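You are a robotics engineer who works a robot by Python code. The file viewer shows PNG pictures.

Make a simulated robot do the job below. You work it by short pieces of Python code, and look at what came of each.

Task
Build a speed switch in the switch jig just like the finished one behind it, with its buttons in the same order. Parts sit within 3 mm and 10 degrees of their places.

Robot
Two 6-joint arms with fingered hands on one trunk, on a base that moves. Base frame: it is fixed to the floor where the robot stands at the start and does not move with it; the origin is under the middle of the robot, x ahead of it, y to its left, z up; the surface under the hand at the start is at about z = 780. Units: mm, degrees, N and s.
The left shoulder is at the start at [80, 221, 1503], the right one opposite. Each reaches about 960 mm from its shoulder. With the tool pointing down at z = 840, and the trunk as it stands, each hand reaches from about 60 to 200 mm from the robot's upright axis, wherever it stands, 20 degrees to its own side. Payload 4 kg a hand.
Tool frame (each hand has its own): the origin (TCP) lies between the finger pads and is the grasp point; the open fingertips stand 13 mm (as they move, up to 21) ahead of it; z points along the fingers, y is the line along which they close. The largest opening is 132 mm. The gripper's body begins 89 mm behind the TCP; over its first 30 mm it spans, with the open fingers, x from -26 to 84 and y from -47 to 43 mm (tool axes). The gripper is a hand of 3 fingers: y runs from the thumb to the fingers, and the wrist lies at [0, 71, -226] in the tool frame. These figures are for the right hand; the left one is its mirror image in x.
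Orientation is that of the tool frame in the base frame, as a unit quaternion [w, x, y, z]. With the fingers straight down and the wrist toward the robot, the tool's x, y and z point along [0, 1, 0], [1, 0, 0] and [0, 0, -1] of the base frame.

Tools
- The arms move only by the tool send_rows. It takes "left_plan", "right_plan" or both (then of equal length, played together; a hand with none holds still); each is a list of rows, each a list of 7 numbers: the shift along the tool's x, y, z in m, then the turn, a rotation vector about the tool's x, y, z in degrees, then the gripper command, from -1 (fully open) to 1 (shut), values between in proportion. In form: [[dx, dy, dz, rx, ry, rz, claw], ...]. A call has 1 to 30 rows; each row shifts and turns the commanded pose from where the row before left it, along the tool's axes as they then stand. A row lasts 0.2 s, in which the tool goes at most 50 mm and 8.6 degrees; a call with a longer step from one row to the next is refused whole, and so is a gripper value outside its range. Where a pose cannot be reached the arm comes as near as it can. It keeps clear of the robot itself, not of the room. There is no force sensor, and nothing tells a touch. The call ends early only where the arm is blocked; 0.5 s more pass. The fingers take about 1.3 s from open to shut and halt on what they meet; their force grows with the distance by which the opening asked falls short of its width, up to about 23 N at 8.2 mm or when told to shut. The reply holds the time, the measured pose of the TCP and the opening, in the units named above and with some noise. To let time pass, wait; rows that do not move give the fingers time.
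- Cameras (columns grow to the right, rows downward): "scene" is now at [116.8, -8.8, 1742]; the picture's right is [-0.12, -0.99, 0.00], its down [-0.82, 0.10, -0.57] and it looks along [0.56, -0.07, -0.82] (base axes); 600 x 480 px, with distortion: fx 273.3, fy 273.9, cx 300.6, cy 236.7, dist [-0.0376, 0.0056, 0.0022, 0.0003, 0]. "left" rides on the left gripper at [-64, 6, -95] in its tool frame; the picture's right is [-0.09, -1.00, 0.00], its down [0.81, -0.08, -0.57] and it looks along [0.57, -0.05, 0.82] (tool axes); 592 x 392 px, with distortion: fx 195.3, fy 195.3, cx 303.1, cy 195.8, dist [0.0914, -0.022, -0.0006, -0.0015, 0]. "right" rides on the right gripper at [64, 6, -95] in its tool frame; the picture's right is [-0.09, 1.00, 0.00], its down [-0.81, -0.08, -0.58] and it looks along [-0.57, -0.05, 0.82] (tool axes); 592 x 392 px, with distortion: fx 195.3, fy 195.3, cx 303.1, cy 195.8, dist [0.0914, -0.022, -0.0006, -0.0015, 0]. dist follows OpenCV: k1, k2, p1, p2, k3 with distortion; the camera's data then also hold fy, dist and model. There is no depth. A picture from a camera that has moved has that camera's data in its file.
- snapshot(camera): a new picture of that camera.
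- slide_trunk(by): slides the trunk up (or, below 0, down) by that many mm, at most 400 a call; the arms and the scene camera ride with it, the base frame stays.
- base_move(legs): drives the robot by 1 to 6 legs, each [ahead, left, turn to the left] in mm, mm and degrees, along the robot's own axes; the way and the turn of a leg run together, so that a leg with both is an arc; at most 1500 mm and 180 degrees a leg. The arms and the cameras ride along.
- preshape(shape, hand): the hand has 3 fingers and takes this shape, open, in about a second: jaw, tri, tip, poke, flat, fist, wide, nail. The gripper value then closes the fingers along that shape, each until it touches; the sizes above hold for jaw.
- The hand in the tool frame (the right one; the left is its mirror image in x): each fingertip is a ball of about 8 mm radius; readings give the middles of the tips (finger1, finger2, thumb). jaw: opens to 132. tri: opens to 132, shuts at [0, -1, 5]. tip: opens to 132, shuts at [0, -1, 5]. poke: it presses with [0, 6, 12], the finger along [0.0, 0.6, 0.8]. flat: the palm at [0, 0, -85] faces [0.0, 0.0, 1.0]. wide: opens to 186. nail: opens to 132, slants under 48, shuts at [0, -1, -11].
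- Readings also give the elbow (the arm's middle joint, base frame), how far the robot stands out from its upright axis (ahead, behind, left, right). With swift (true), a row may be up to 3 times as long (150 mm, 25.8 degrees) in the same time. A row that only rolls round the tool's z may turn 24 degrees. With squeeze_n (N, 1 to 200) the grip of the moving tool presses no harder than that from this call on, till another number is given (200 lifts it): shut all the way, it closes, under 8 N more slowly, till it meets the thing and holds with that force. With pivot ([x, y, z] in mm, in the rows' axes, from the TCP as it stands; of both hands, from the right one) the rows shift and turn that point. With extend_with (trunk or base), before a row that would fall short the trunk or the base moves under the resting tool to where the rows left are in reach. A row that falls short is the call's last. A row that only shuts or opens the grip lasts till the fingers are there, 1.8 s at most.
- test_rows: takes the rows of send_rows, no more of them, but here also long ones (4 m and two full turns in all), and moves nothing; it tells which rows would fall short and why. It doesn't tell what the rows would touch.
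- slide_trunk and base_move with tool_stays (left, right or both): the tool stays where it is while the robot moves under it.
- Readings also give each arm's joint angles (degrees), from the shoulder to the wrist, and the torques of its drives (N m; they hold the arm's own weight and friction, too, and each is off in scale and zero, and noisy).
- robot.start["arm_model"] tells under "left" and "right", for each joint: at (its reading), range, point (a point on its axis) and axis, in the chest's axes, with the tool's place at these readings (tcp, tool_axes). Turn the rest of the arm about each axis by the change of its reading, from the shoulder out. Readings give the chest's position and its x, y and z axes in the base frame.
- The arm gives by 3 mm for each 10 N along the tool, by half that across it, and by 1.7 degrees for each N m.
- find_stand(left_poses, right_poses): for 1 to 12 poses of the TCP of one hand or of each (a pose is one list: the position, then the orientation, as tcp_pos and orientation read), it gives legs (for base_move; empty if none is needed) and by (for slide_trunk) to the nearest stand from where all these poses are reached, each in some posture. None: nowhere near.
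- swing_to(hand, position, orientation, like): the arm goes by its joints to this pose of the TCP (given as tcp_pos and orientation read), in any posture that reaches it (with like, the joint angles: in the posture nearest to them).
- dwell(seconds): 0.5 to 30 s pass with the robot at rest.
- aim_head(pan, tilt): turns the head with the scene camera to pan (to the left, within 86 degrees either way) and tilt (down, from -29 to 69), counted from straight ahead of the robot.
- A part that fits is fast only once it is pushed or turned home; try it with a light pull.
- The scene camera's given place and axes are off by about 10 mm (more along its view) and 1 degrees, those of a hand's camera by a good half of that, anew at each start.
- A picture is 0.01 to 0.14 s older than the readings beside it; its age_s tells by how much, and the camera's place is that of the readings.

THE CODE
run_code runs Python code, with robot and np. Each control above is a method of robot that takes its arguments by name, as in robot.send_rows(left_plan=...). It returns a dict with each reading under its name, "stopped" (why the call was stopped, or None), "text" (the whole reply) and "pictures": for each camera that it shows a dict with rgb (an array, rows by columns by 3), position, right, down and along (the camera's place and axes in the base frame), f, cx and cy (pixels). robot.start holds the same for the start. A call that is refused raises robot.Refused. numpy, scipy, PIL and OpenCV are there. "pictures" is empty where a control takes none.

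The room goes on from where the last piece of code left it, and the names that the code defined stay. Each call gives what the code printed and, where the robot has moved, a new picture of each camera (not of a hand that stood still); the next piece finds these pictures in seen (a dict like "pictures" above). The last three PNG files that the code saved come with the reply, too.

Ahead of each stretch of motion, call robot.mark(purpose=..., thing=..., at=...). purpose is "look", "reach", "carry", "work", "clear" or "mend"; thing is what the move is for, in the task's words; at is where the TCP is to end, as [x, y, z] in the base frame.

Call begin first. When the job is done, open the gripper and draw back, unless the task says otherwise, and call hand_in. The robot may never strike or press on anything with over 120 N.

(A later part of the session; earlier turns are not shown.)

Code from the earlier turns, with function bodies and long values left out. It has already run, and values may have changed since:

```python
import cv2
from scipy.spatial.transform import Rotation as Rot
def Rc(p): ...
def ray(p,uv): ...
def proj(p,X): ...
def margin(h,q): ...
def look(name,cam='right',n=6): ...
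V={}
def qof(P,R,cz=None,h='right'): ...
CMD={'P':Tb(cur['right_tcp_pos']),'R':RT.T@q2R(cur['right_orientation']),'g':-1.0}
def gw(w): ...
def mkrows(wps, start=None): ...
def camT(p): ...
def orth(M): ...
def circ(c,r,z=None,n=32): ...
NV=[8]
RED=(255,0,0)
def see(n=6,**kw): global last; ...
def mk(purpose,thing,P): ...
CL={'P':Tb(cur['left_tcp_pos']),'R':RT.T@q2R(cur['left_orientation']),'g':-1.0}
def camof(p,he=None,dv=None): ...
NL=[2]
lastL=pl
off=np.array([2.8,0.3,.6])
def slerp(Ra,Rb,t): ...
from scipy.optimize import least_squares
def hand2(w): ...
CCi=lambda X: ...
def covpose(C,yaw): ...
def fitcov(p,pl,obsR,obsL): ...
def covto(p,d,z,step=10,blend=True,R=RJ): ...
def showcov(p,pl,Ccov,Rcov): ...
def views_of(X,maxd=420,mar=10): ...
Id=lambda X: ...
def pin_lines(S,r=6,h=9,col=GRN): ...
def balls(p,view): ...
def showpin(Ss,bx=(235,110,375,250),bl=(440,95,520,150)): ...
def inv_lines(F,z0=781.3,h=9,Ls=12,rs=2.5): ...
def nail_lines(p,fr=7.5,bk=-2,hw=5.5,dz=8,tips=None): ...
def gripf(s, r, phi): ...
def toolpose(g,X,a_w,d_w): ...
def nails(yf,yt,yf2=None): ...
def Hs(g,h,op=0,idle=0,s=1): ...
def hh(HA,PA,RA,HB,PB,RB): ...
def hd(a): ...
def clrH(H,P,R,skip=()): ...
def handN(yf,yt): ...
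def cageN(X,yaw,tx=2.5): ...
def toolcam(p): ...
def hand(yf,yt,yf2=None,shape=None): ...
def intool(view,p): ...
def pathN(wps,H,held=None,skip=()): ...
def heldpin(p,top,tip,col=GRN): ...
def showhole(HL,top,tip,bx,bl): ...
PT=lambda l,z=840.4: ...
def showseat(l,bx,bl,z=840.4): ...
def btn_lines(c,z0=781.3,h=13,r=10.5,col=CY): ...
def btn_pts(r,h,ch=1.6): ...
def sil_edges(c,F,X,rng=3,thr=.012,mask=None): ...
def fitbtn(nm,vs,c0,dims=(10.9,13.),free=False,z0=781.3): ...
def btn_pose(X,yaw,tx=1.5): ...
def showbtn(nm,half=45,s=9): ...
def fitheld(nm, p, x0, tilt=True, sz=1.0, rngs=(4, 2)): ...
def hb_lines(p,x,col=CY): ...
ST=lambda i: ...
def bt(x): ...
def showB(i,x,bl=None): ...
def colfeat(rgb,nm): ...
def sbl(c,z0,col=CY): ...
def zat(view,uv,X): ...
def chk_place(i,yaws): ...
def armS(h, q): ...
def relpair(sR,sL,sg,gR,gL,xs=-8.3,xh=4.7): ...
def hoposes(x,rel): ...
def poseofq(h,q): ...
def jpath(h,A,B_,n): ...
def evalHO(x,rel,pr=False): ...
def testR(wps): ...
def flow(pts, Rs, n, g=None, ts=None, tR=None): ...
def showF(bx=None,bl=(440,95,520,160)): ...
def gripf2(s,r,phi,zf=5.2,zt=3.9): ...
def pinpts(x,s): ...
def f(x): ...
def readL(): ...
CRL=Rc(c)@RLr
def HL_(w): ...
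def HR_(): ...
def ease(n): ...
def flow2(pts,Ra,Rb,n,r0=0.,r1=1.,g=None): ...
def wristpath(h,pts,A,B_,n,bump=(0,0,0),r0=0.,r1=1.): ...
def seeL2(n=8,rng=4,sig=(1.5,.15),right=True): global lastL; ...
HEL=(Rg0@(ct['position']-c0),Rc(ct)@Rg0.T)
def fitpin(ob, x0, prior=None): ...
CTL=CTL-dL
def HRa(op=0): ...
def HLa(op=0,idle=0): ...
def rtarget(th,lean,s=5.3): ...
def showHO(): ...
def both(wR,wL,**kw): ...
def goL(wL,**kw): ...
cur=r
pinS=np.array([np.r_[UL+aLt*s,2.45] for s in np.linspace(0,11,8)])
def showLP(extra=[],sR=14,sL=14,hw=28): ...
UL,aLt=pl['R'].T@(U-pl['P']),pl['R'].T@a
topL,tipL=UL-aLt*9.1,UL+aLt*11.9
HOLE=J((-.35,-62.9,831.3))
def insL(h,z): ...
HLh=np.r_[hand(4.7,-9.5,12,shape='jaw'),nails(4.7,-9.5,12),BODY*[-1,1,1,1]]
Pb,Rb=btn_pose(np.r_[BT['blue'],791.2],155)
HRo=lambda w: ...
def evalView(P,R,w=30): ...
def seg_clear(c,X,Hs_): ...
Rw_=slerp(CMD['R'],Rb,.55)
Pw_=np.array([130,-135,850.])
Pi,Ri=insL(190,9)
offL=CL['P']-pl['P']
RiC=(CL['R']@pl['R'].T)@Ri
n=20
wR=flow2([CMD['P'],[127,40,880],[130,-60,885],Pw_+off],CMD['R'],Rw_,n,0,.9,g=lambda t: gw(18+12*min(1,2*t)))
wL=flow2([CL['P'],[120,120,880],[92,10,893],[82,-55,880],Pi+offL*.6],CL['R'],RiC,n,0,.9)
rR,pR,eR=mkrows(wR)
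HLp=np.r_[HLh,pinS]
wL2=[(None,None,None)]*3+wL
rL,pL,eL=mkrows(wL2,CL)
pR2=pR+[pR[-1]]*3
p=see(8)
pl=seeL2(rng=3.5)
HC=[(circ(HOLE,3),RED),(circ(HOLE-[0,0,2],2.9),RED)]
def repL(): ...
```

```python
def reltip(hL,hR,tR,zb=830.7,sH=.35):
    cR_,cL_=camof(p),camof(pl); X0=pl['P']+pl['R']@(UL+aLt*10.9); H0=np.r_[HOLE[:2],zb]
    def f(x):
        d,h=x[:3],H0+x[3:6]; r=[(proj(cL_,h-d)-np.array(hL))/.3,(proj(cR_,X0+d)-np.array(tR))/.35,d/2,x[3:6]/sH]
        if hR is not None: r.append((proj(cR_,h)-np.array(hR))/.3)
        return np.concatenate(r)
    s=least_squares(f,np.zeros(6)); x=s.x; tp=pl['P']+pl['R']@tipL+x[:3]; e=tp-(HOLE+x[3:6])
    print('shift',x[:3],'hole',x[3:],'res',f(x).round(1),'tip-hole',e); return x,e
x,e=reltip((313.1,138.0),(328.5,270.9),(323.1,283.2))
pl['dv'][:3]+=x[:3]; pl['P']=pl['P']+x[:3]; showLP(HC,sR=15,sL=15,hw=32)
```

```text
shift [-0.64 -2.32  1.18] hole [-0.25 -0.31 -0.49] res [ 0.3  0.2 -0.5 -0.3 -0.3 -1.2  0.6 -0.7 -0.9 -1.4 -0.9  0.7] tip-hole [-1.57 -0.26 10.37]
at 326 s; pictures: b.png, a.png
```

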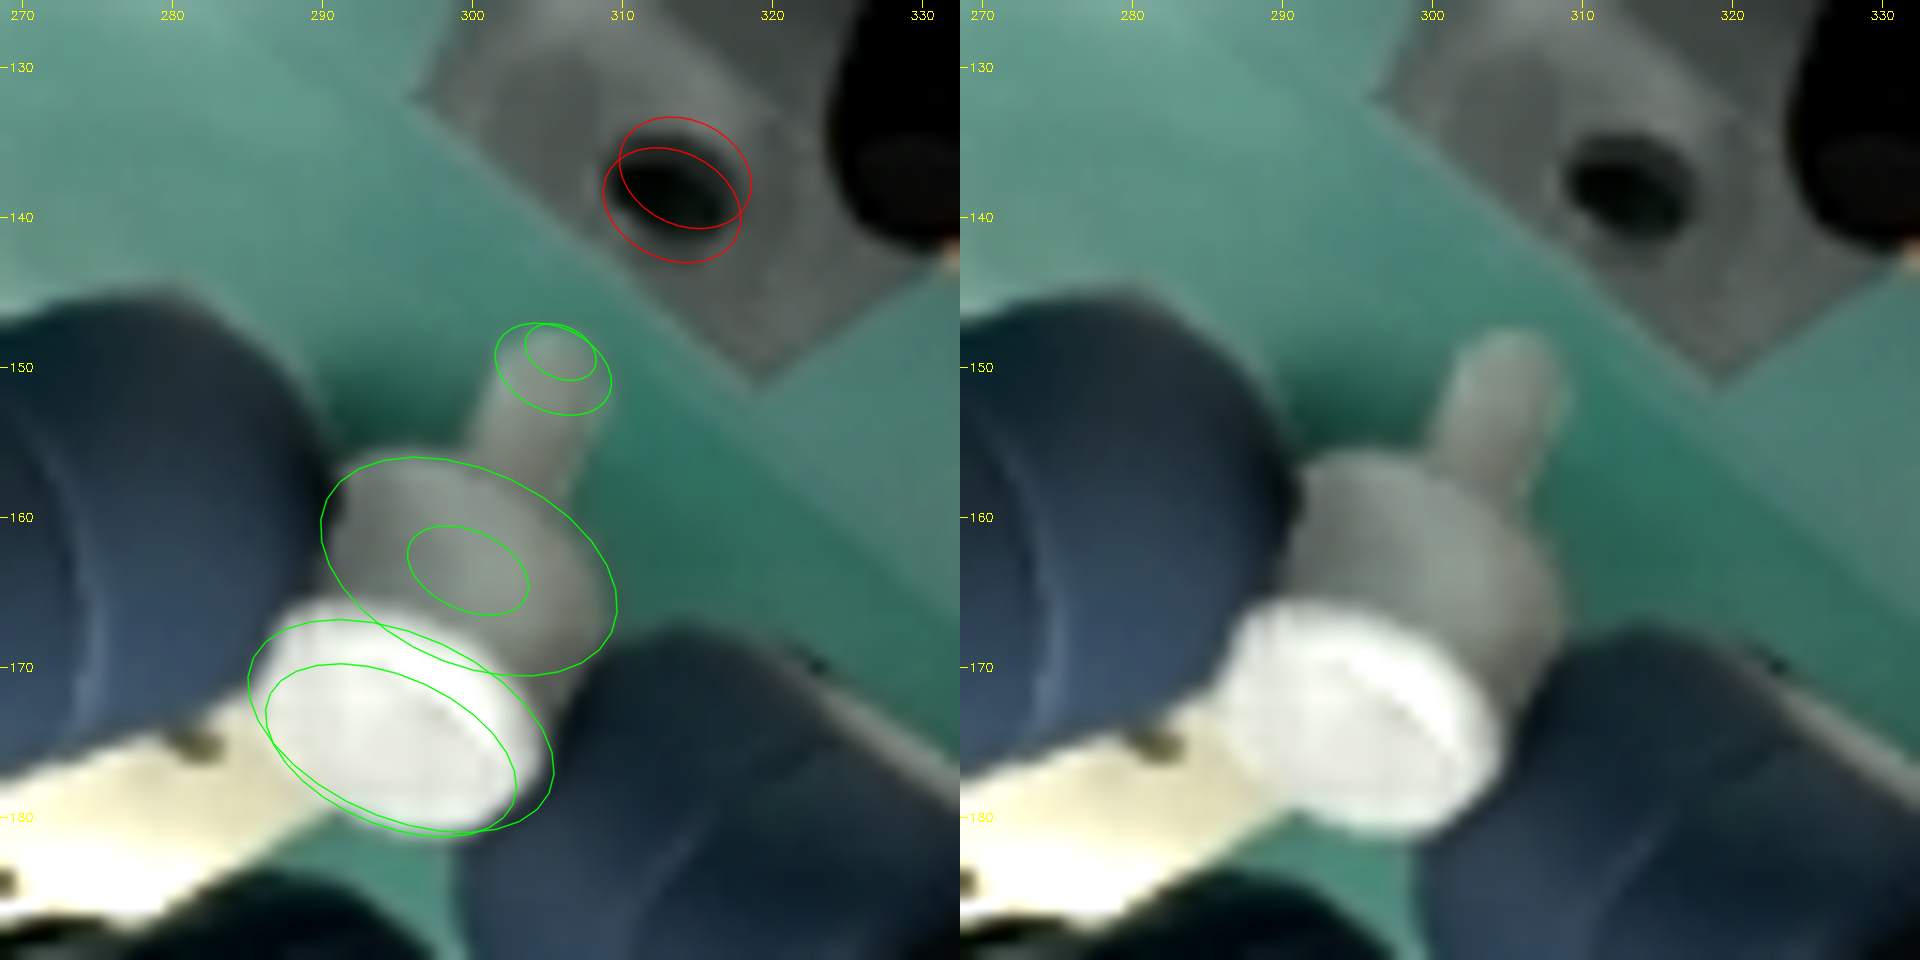

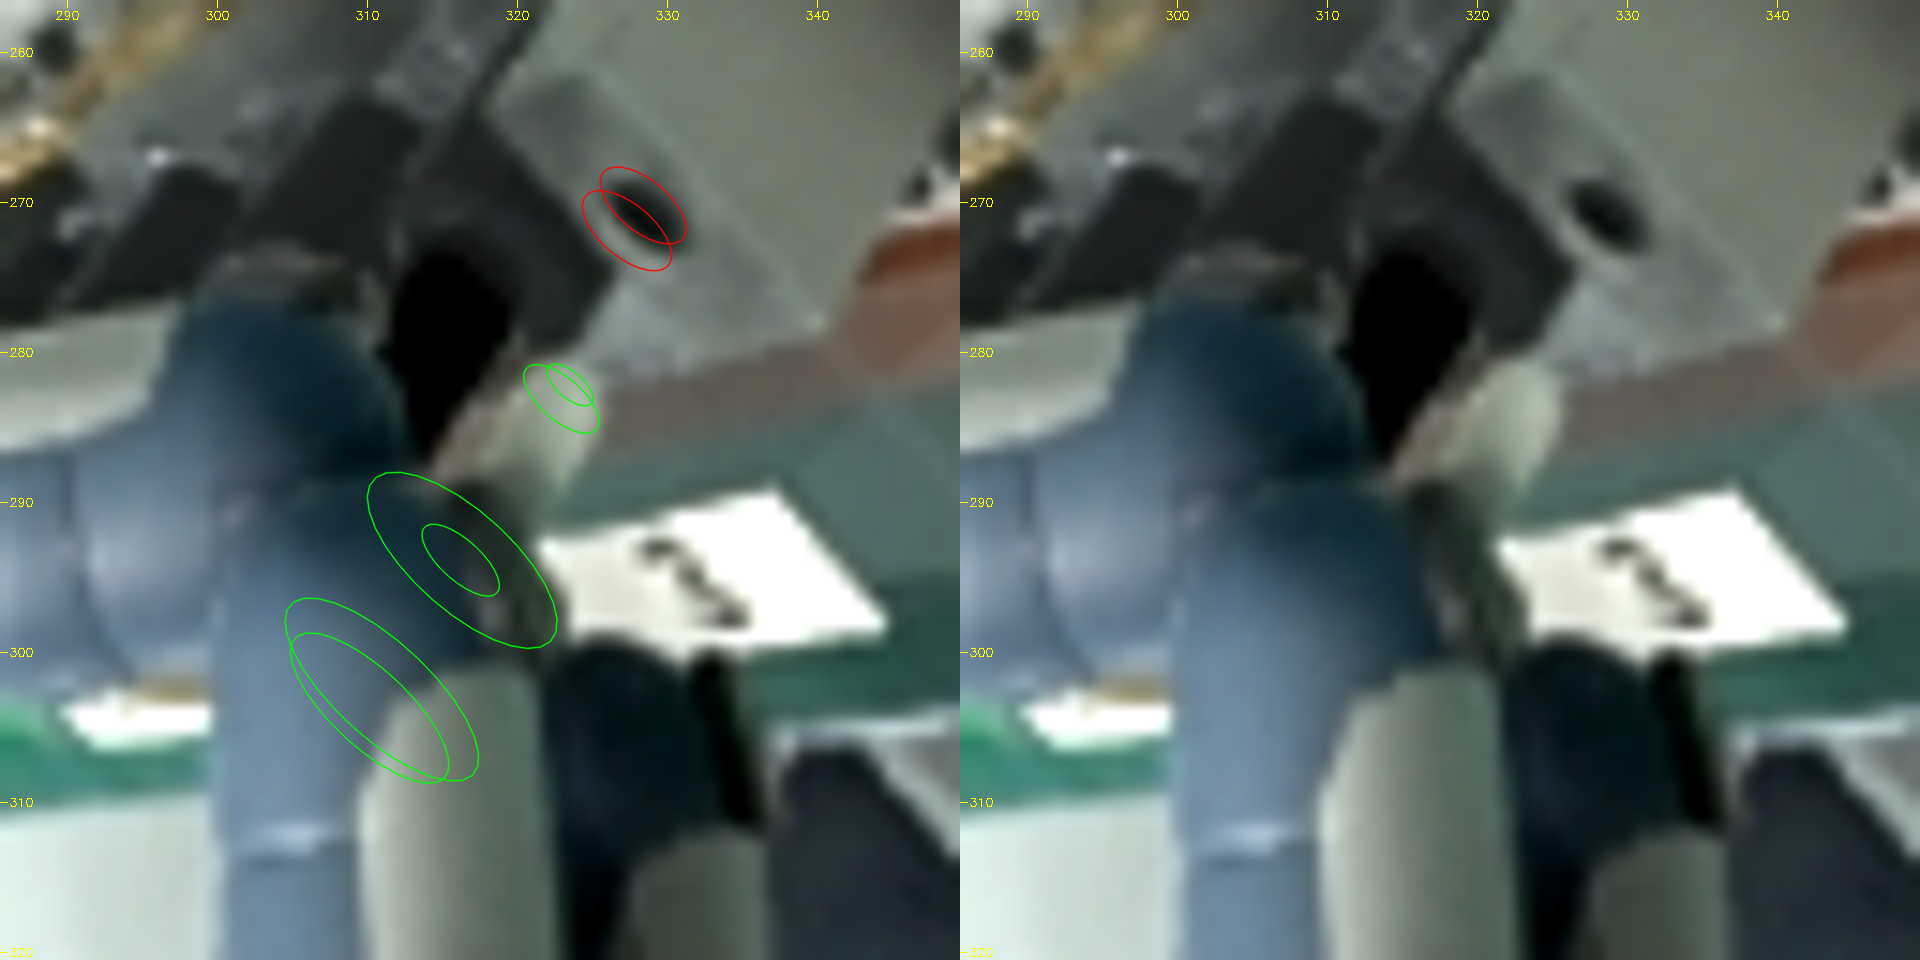

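```python
def seeL3(n=10):
    global lastL
    nm='L%d'%NL[0]; NL[0]+=1; q=look(nm,'left',n=n); P,R=readL()
    c,Rg=camT(q); Rg=orth(Rg); q['fix']=(c+Rg.T@HEL[0],HEL[1]@Rg); q['dv']=lastL['dv'].copy(); q['tips']=np.array(cur['left_fingertips']); q['w']=cur['left_grip_width']
    cc=camof(q); q['R']=Rc(cc).T@CRL; q['P']=cc['position']-q['R']@CTL; print(' ',nm,'tool',q['P'],'cmd-tool',CL['P']-q['P'],'tips',q['tips'].tolist()); lastL=q; return q
mk('carry','screw (cover pin)',insL(190,-4.5)[0])
r=goL([(CL['P']+[1.6,.3,-4.5],None,None,5),(CL['P']+[1.6,.3,-7.5],None,None,3)])
p=see(10); pl=seeL3(); repL(); showLP(HC,sR=20,sL=20,hw=24)
```

```text
t 327.3 stop None T [ 81.9 -67.1 855.4] rot [-28.8   7.6  34.1] w 1.4 q [ -52.4   26.8   77.1   -6.9  -71.3 -118.8] chest 1341.9
 pnp n 176 med 0.27 dv [-0.25  1.55  0.58  0.    0.01  0.06] sd [0.27 0.25 0.24]
  R186 tool [ 130.23 -135.52  849.12] cmd-tool [2.57 0.82 1.48] roterr [0.04 0.14 0.08] tips [[12.2, 22.5, 6.2], [-12.4, 23.1, 5.1], [0.3, -24.0, 3.4]]
  L151 tool [ 77.87 -68.24 856.41] cmd-tool [ 4.93  1.81 -1.14] tips [[-11.7, 12.2, 6.4], [11.7, 4.7, 3.6], [0.2, -8.6, 4.0]]
tip-hole [-2.12 -1.18  1.35] axis [ 0.  0. -1.] tilt 0.1585422813898355
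at 327 s; pictures: scene, left, b.png, a.png
```

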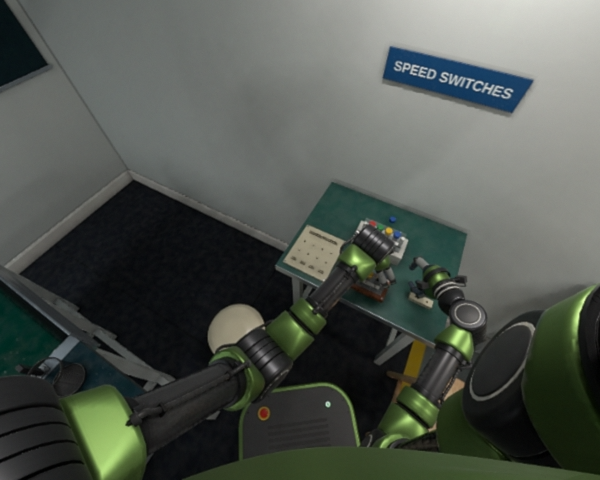

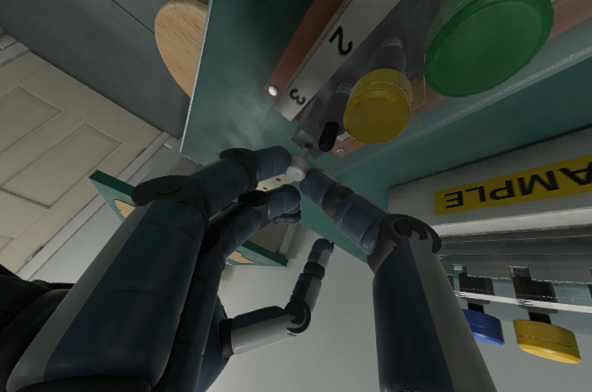

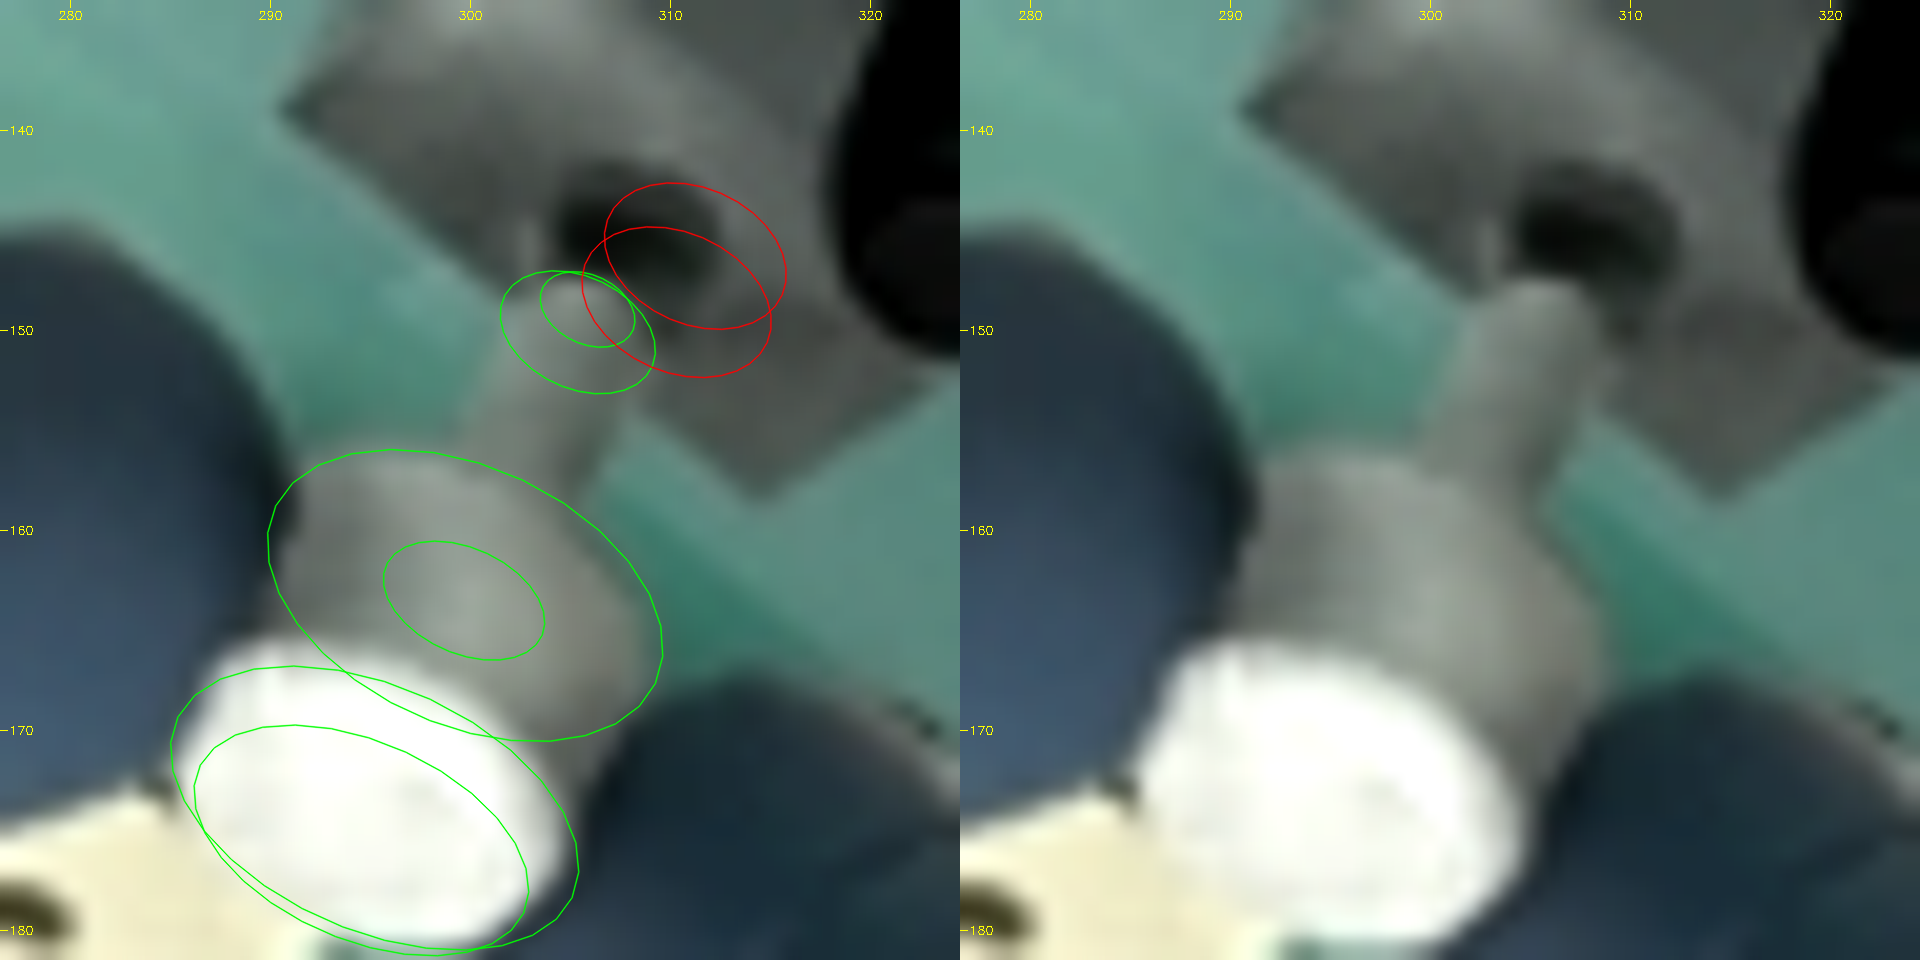

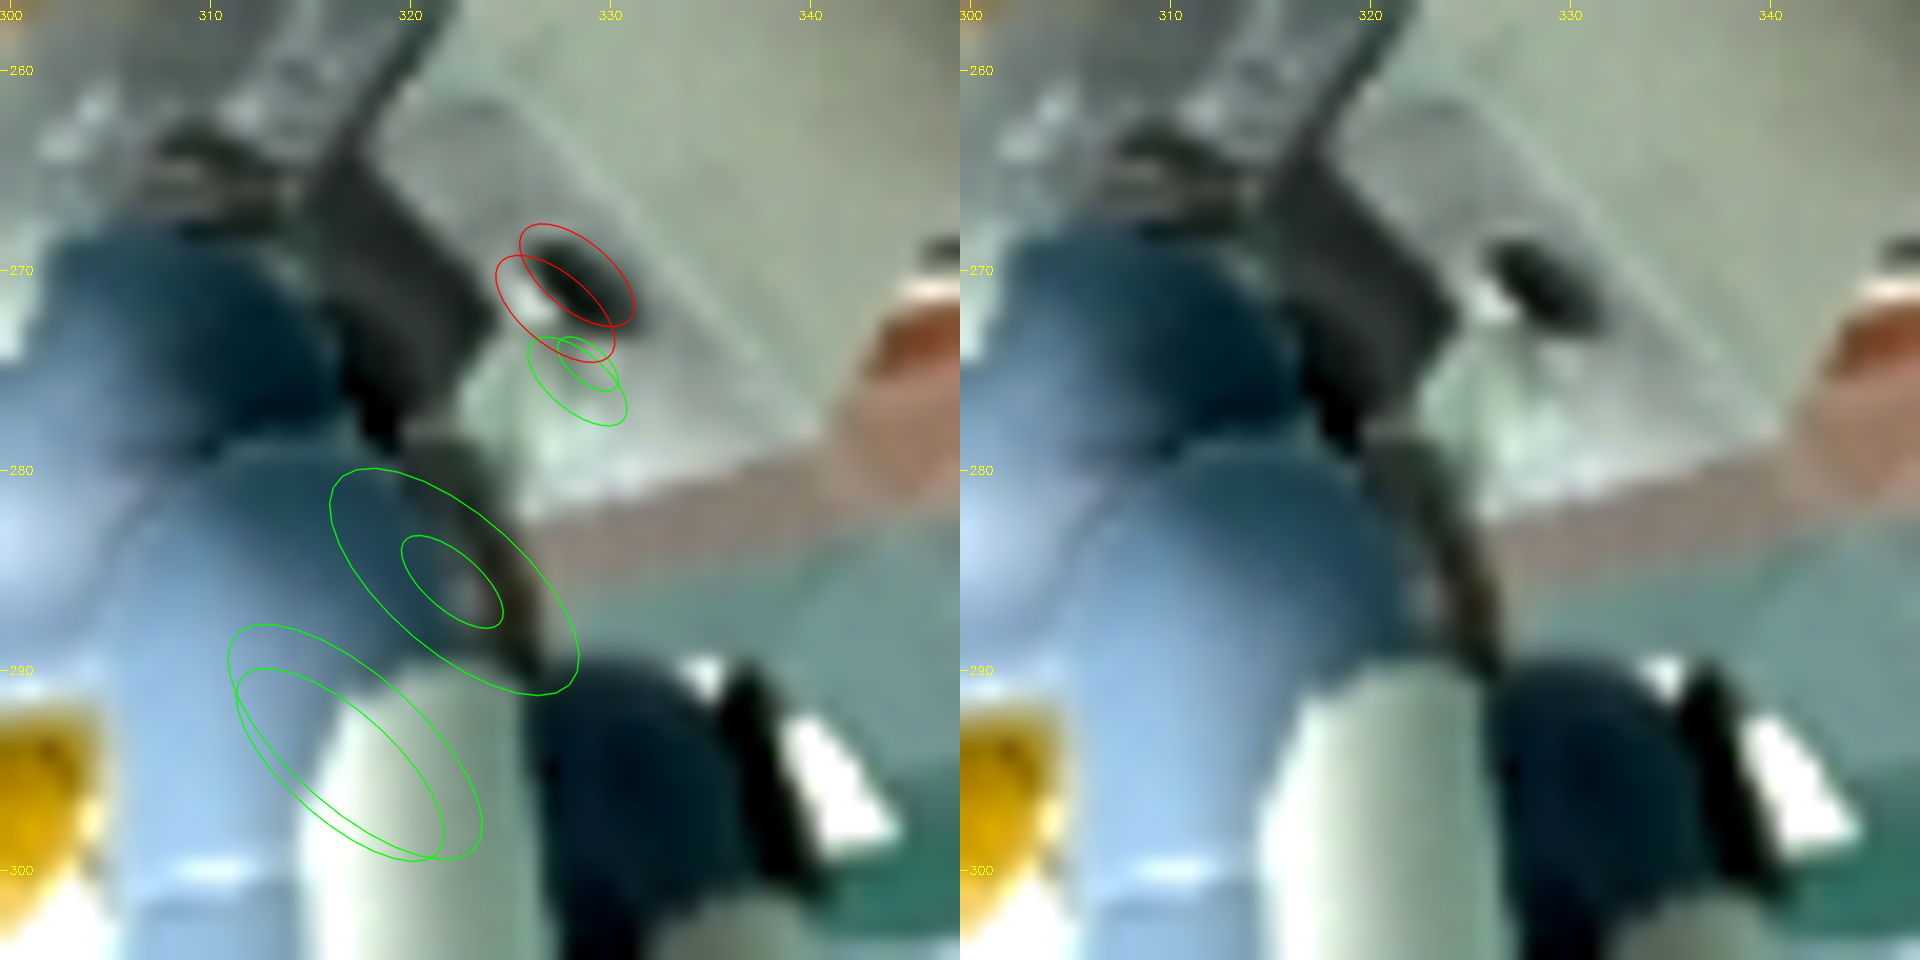

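```python
def tmatch(A,B_,bx,rng=16,s=8):
    f=lambda im,b: cv2.resize(im[b[1]:b[3],b[0]:b[2]].astype(np.float32),None,fx=s,fy=s,interpolation=cv2.INTER_CUBIC)
    T=f(A['rgb'],bx); b2=(bx[0]-rng,bx[1]-rng,bx[2]+rng,bx[3]+rng); S=f(B_['rgb'],b2)
    m=cv2.matchTemplate(S,T,cv2.TM_CCOEFF_NORMED); j=np.unravel_index(m.argmax(),m.shape); return np.array([j[1]/s-rng,j[0]/s-rng]),round(float(m.max()),3)
print(tmatch(V['R185'],V['R186'],(302,292,321,316)),tmatch(V['R185'],V['R186'],(310,300,333,318)),tmatch(V['R185'],V['R186'],(345,255,375,285),4))
print(tmatch(V['L150'],V['L151'],(306,131,320,140)),tmatch(V['L150'],V['L151'],(292,126,302,136)),tmatch(V['L150'],V['L151'],(316,145,326,155)))
```

```text
(array([  5.  , -11.62]), 0.973) (array([  4.62, -10.38]), 0.95) (array([-0.12,  0.  ]), 0.994)
(array([-5.12,  7.38]), 0.968) (array([-5.5 ,  7.62]), 0.879) (array([-4.75,  7.38]), 0.897)
at 327 s; pictures: none, as the robot has not moved
```

```python
qa=V['L150']; Ha=np.r_[HOLE[:2],830.7]+x[3:6]; e0=qa['P']+qa['R']@tipL-np.r_[Ha[:2],831.3]
cLa=camof(qa); cRa=camof(V['R185'])
def onray(c,uv,X): d=ray(c,np.array(uv,float))[0]; return c['position']+d*np.linalg.norm(X-c['position'])
Fi=onray(cRa,(311.5,304),qa['P']+qa['R']@[12,10,-2]); Fi+= (cRa['position']-Fi)/np.linalg.norm(cRa['position']-Fi)*6
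def disp(sL,sR):
    def f(d): return np.r_[(proj(cLa,Ha-d)-proj(cLa,Ha)-sL)/.2,(proj(cRa,Fi+d)-proj(cRa,Fi)-sR)/.25]
    s=least_squares(f,np.zeros(3)); print('disp',s.x,'res',f(s.x).round(1),'tip-hole',e0+s.x); return s.x
d_=disp(np.array([-5.1,7.4]),np.array([5.1,-11.6]))
def setL(d_):
    P=qa['P']+d_; pl['dv'][:3]+=P-pl['P']; pl['P']=P
setL(d_); HC=[(circ(np.r_[Ha[:2],831.3],3),RED),(circ(np.r_[Ha[:2],829.3],2.9),RED)]; showLP(HC,sR=20,sL=20,hw=24)
```

```text
disp [ 1.33 -0.24 -8.03] res [ 0.1  0.  -0.1 -0. ] tip-hole [-0.25 -0.5   1.85]
at 327 s; pictures: b.png, a.png
```

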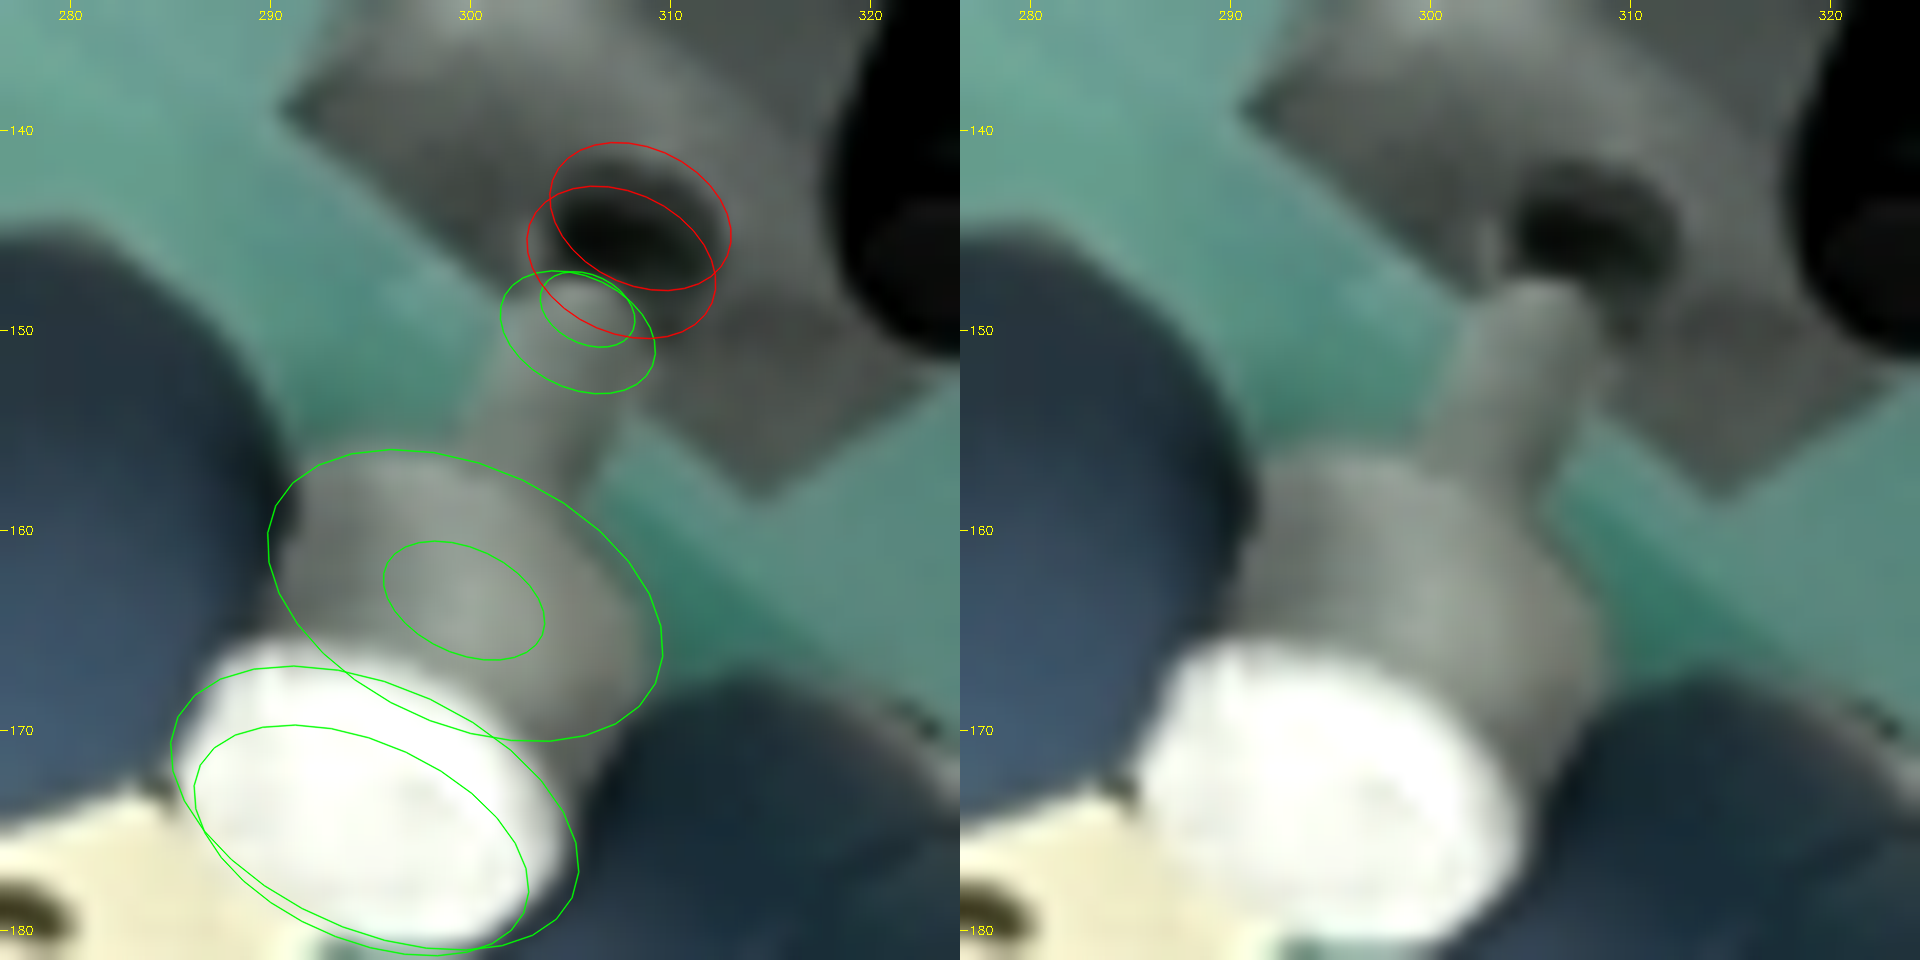

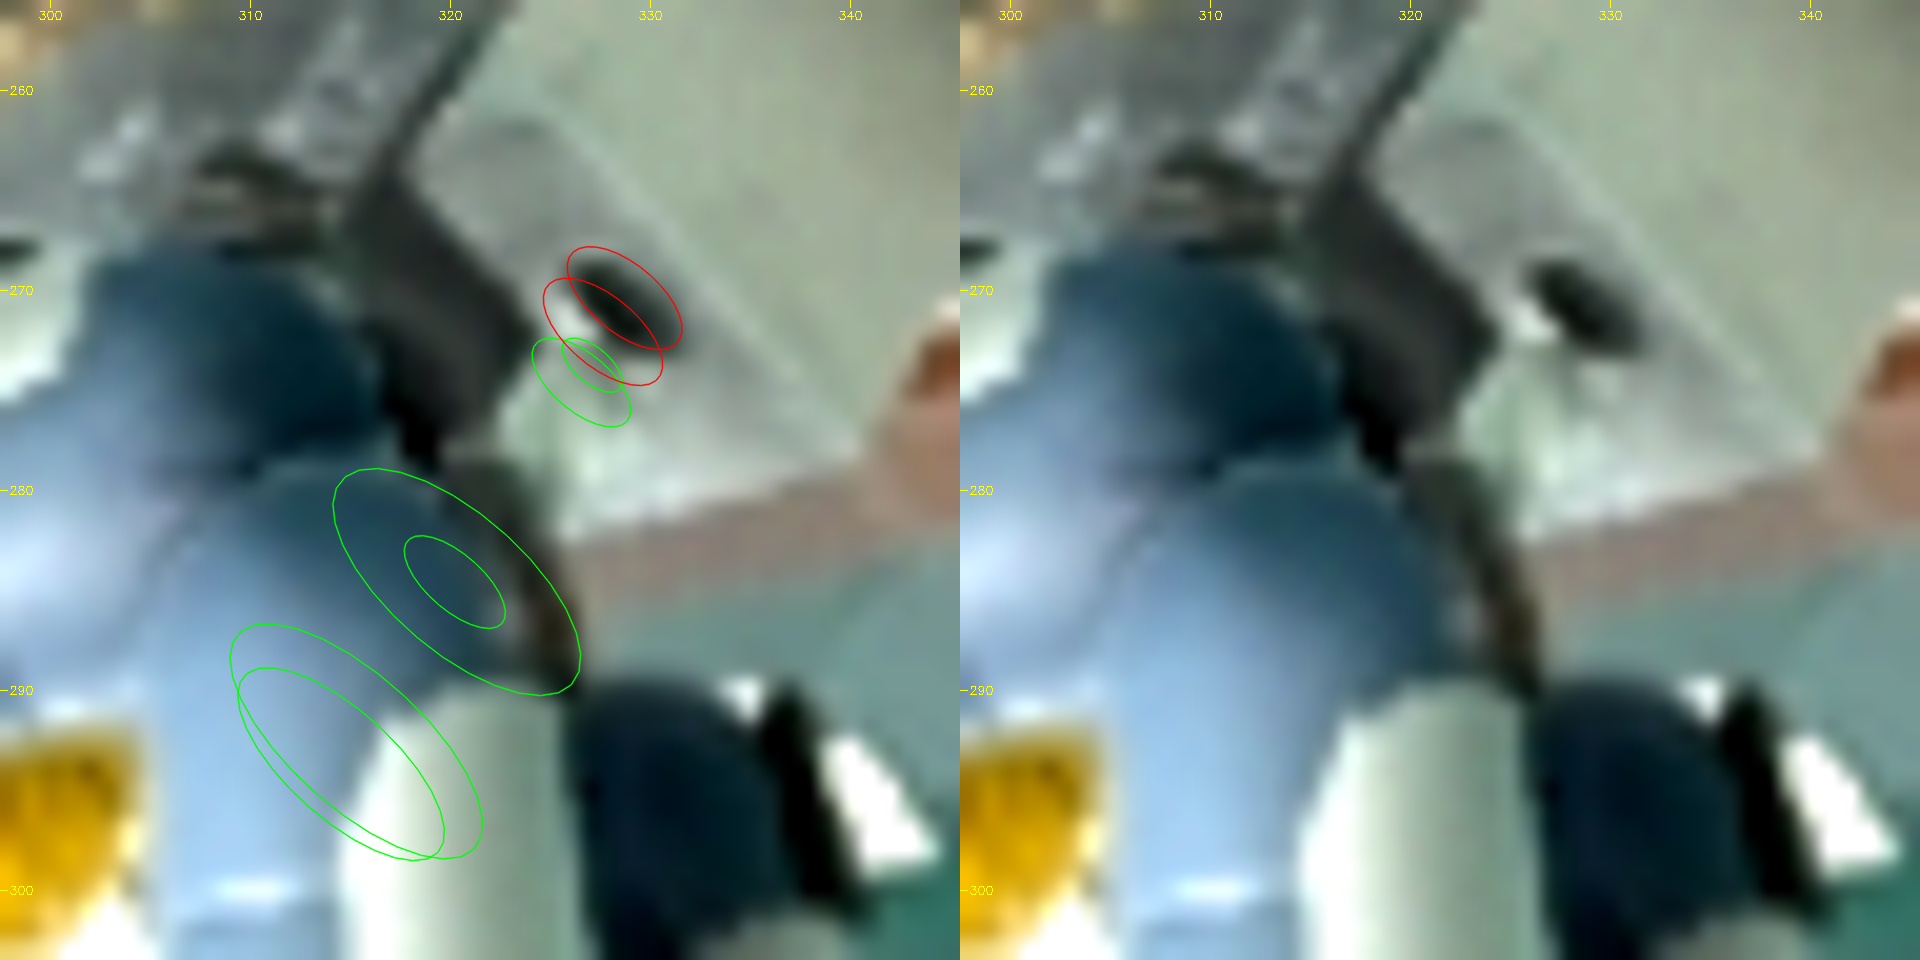

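```python
r=goL([(CL['P']+[.35,.6,-.7],None,None,2),(CL['P']+[.35,.6,-4.4],None,None,1.3)])
p=see(10); pl=seeL3()
def track():
    nR,nL='R%d'%(NV[0]-1),'L%d'%(NL[0]-1)
    a1=tmatch(V['R185'],V[nR],(302,292,321,316),rng=24); b=[tmatch(V['L150'],V[nL],bx,rng=20) for bx in ((292,126,302,136),(316,145,326,155),(322,125,334,143))]; print(a1,b); return a1,b
a1,b=track(); showLP(HC,sR=20,sL=20,hw=24)
```

```text
t 328.7 stop None T [ 81.7 -67.6 851.7] rot [-28.8   7.8  34.1] w 1.4 q [ -52.3   26.8   76.5   -6.9  -70.6 -118.7] chest 1341.9
 pnp n 174 med 0.28 dv [-0.31  1.46  0.63  0.    0.02  0.06] sd [0.27 0.26 0.25]
  R187 tool [ 130.16 -135.61  849.18] cmd-tool [2.64 0.91 1.42] roterr [0.04 0.15 0.07] tips [[12.2, 22.5, 6.2], [-12.4, 23.1, 5.1], [0.3, -24.0, 3.4]]
  L152 tool [ 81.47 -68.42 853.05] cmd-tool [ 1.67  2.59 -2.18] tips [[-11.7, 12.2, 6.4], [11.7, 4.7, 3.6], [0.2, -8.6, 4.0]]
(array([  7.75, -16.75]), 0.947) [(array([-7.88, 12.38]), 0.884), (array([-6.75, 12.12]), 0.848), (array([-8.25, 15.62]), 0.947)]
at 329 s; pictures: scene, left, b.png, a.png
```

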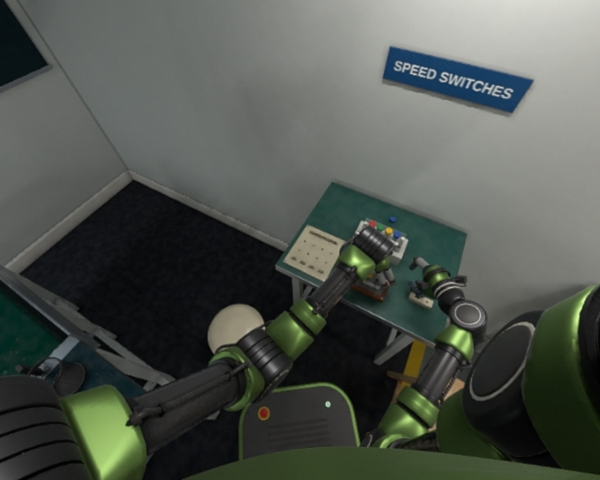

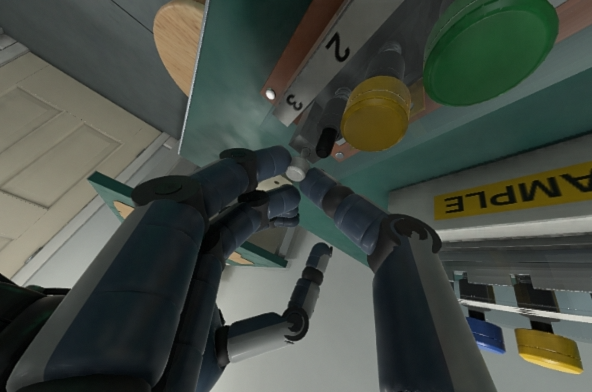

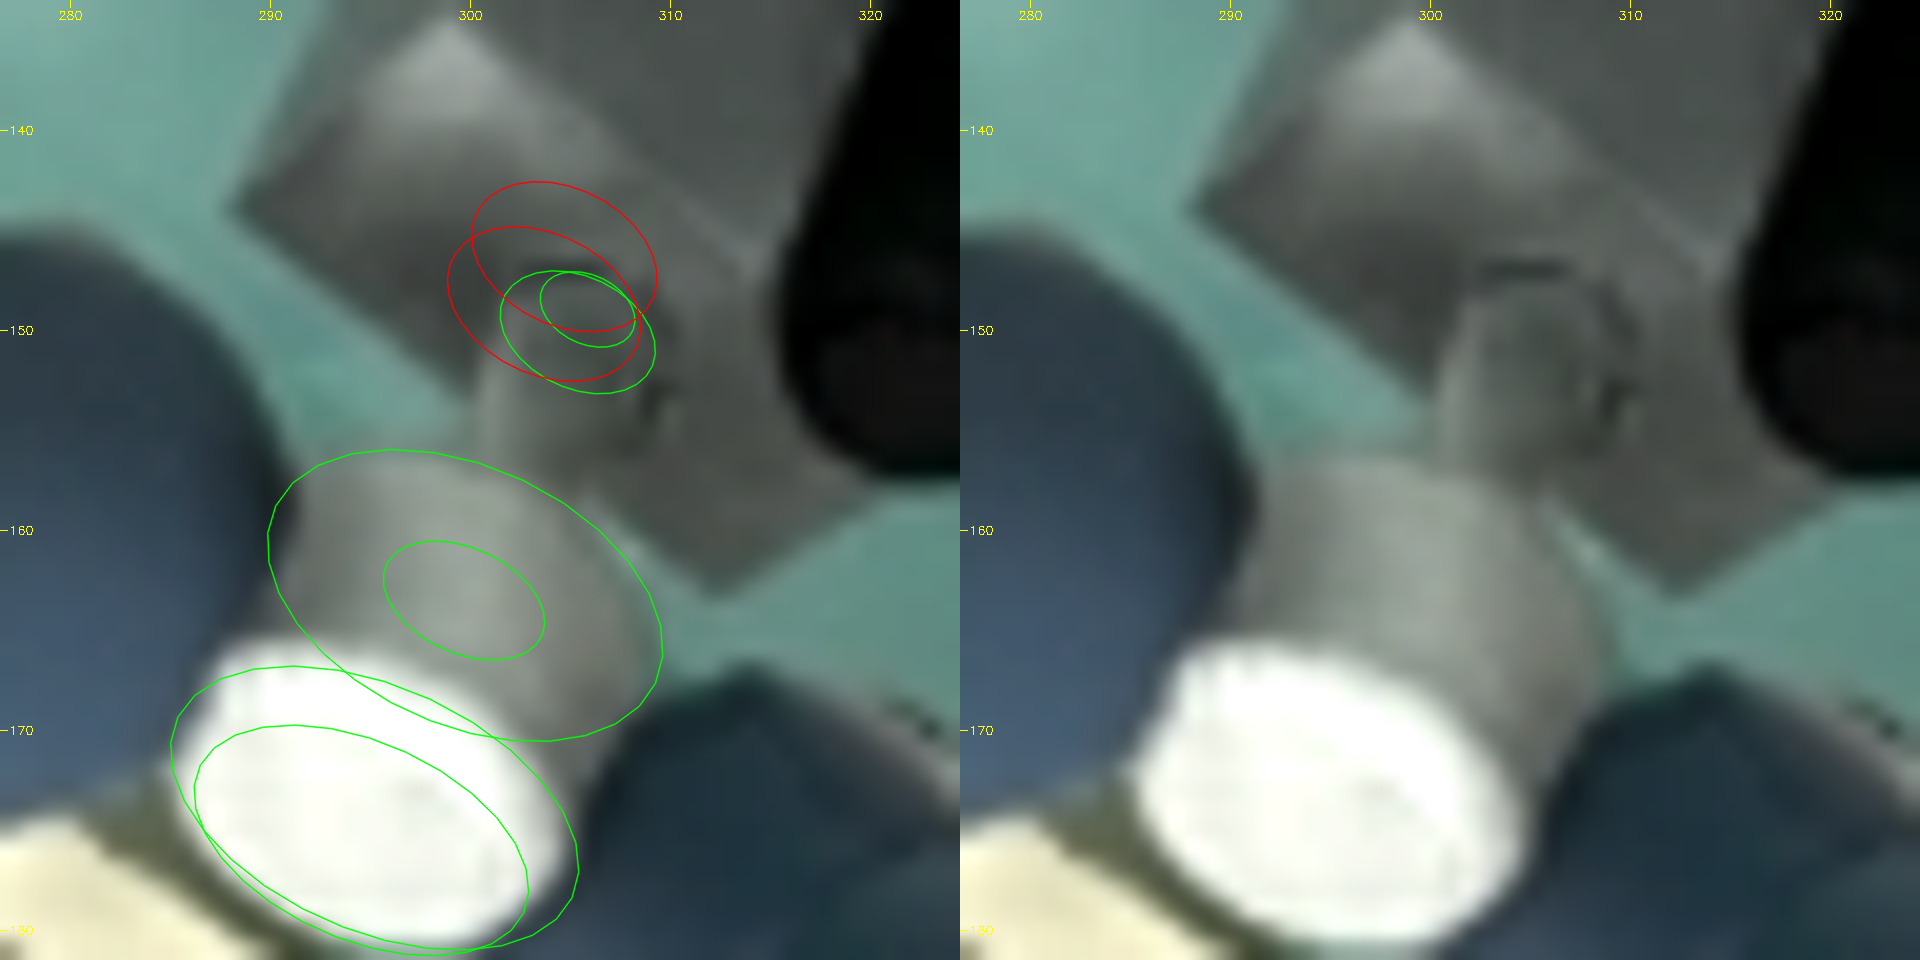

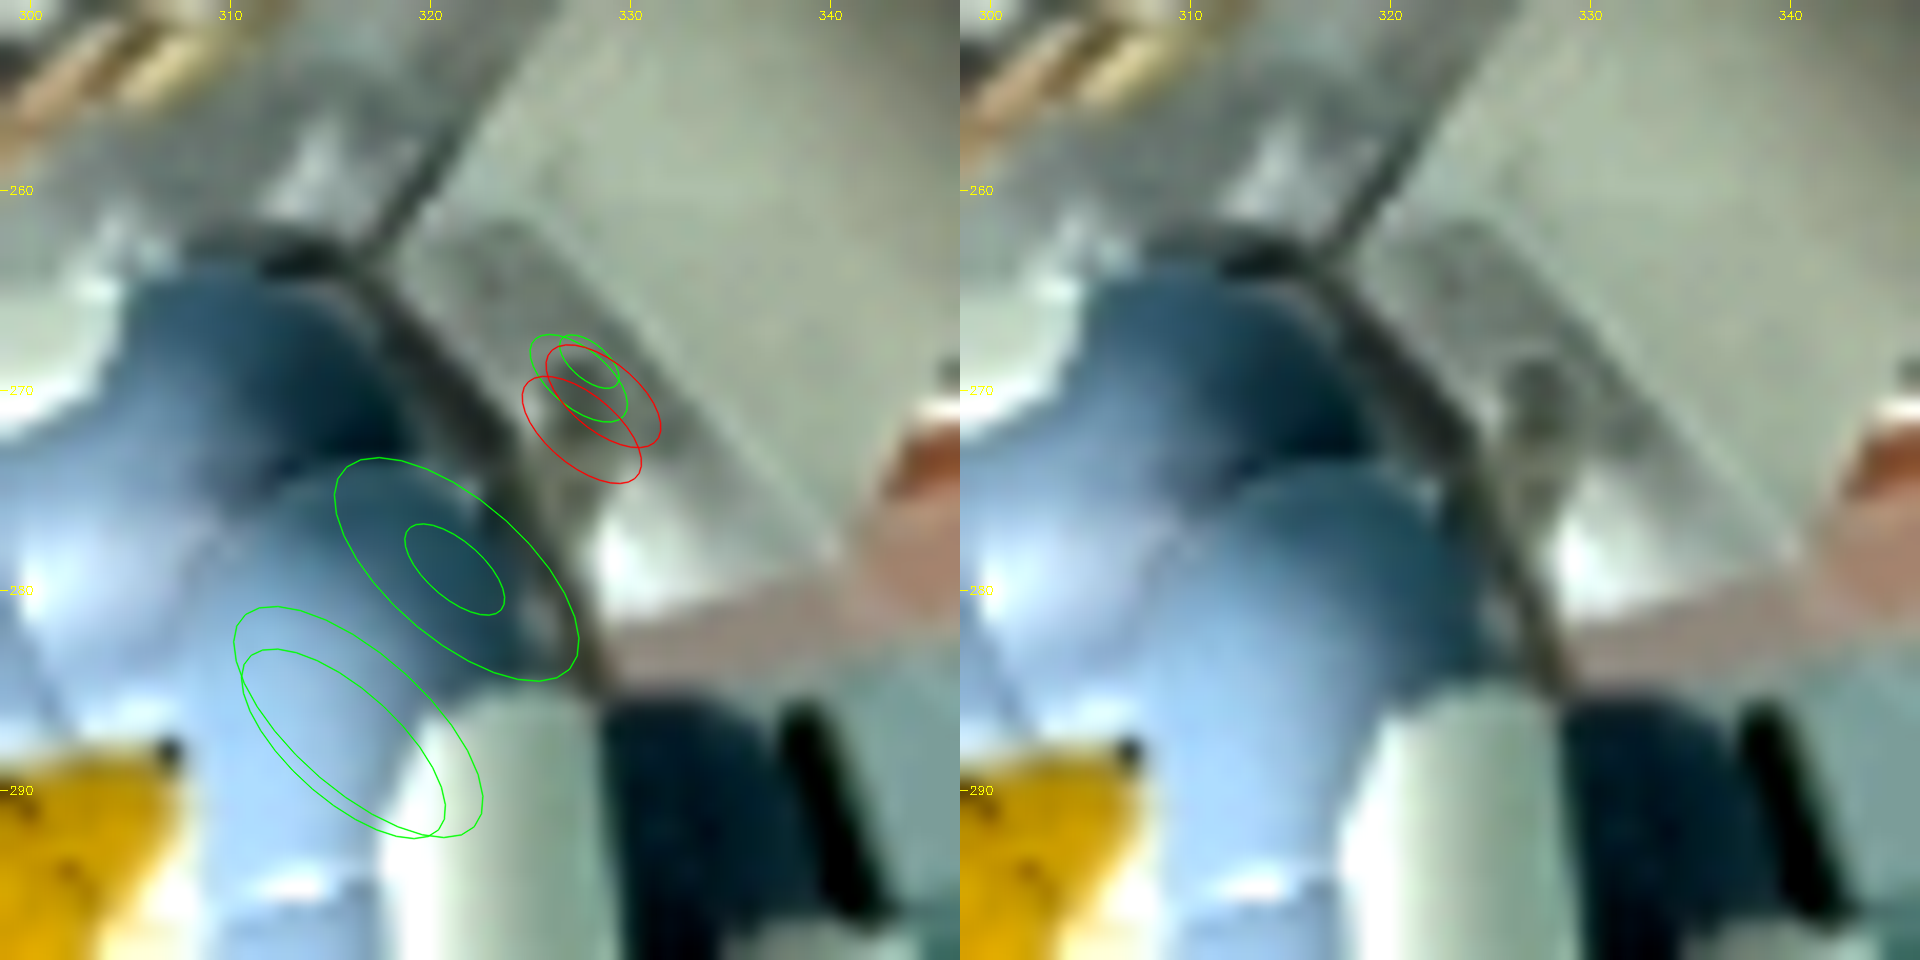

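```python
d_=disp(np.array([-7.4,12.3]),np.array([7.8,-16.75])); setL(d_); showLP(HC,sR=20,sL=20,hw=24)
print(clrH(HLh,pl['P'],pl['R']))
```

```text
disp [  1.48  -0.1  -12.26] res [-0.4 -0.2  0.5  0.3] tip-hole [-0.1  -0.36 -2.37]
(3.8, 'jcover')
at 329 s; pictures: b.png, a.png
```

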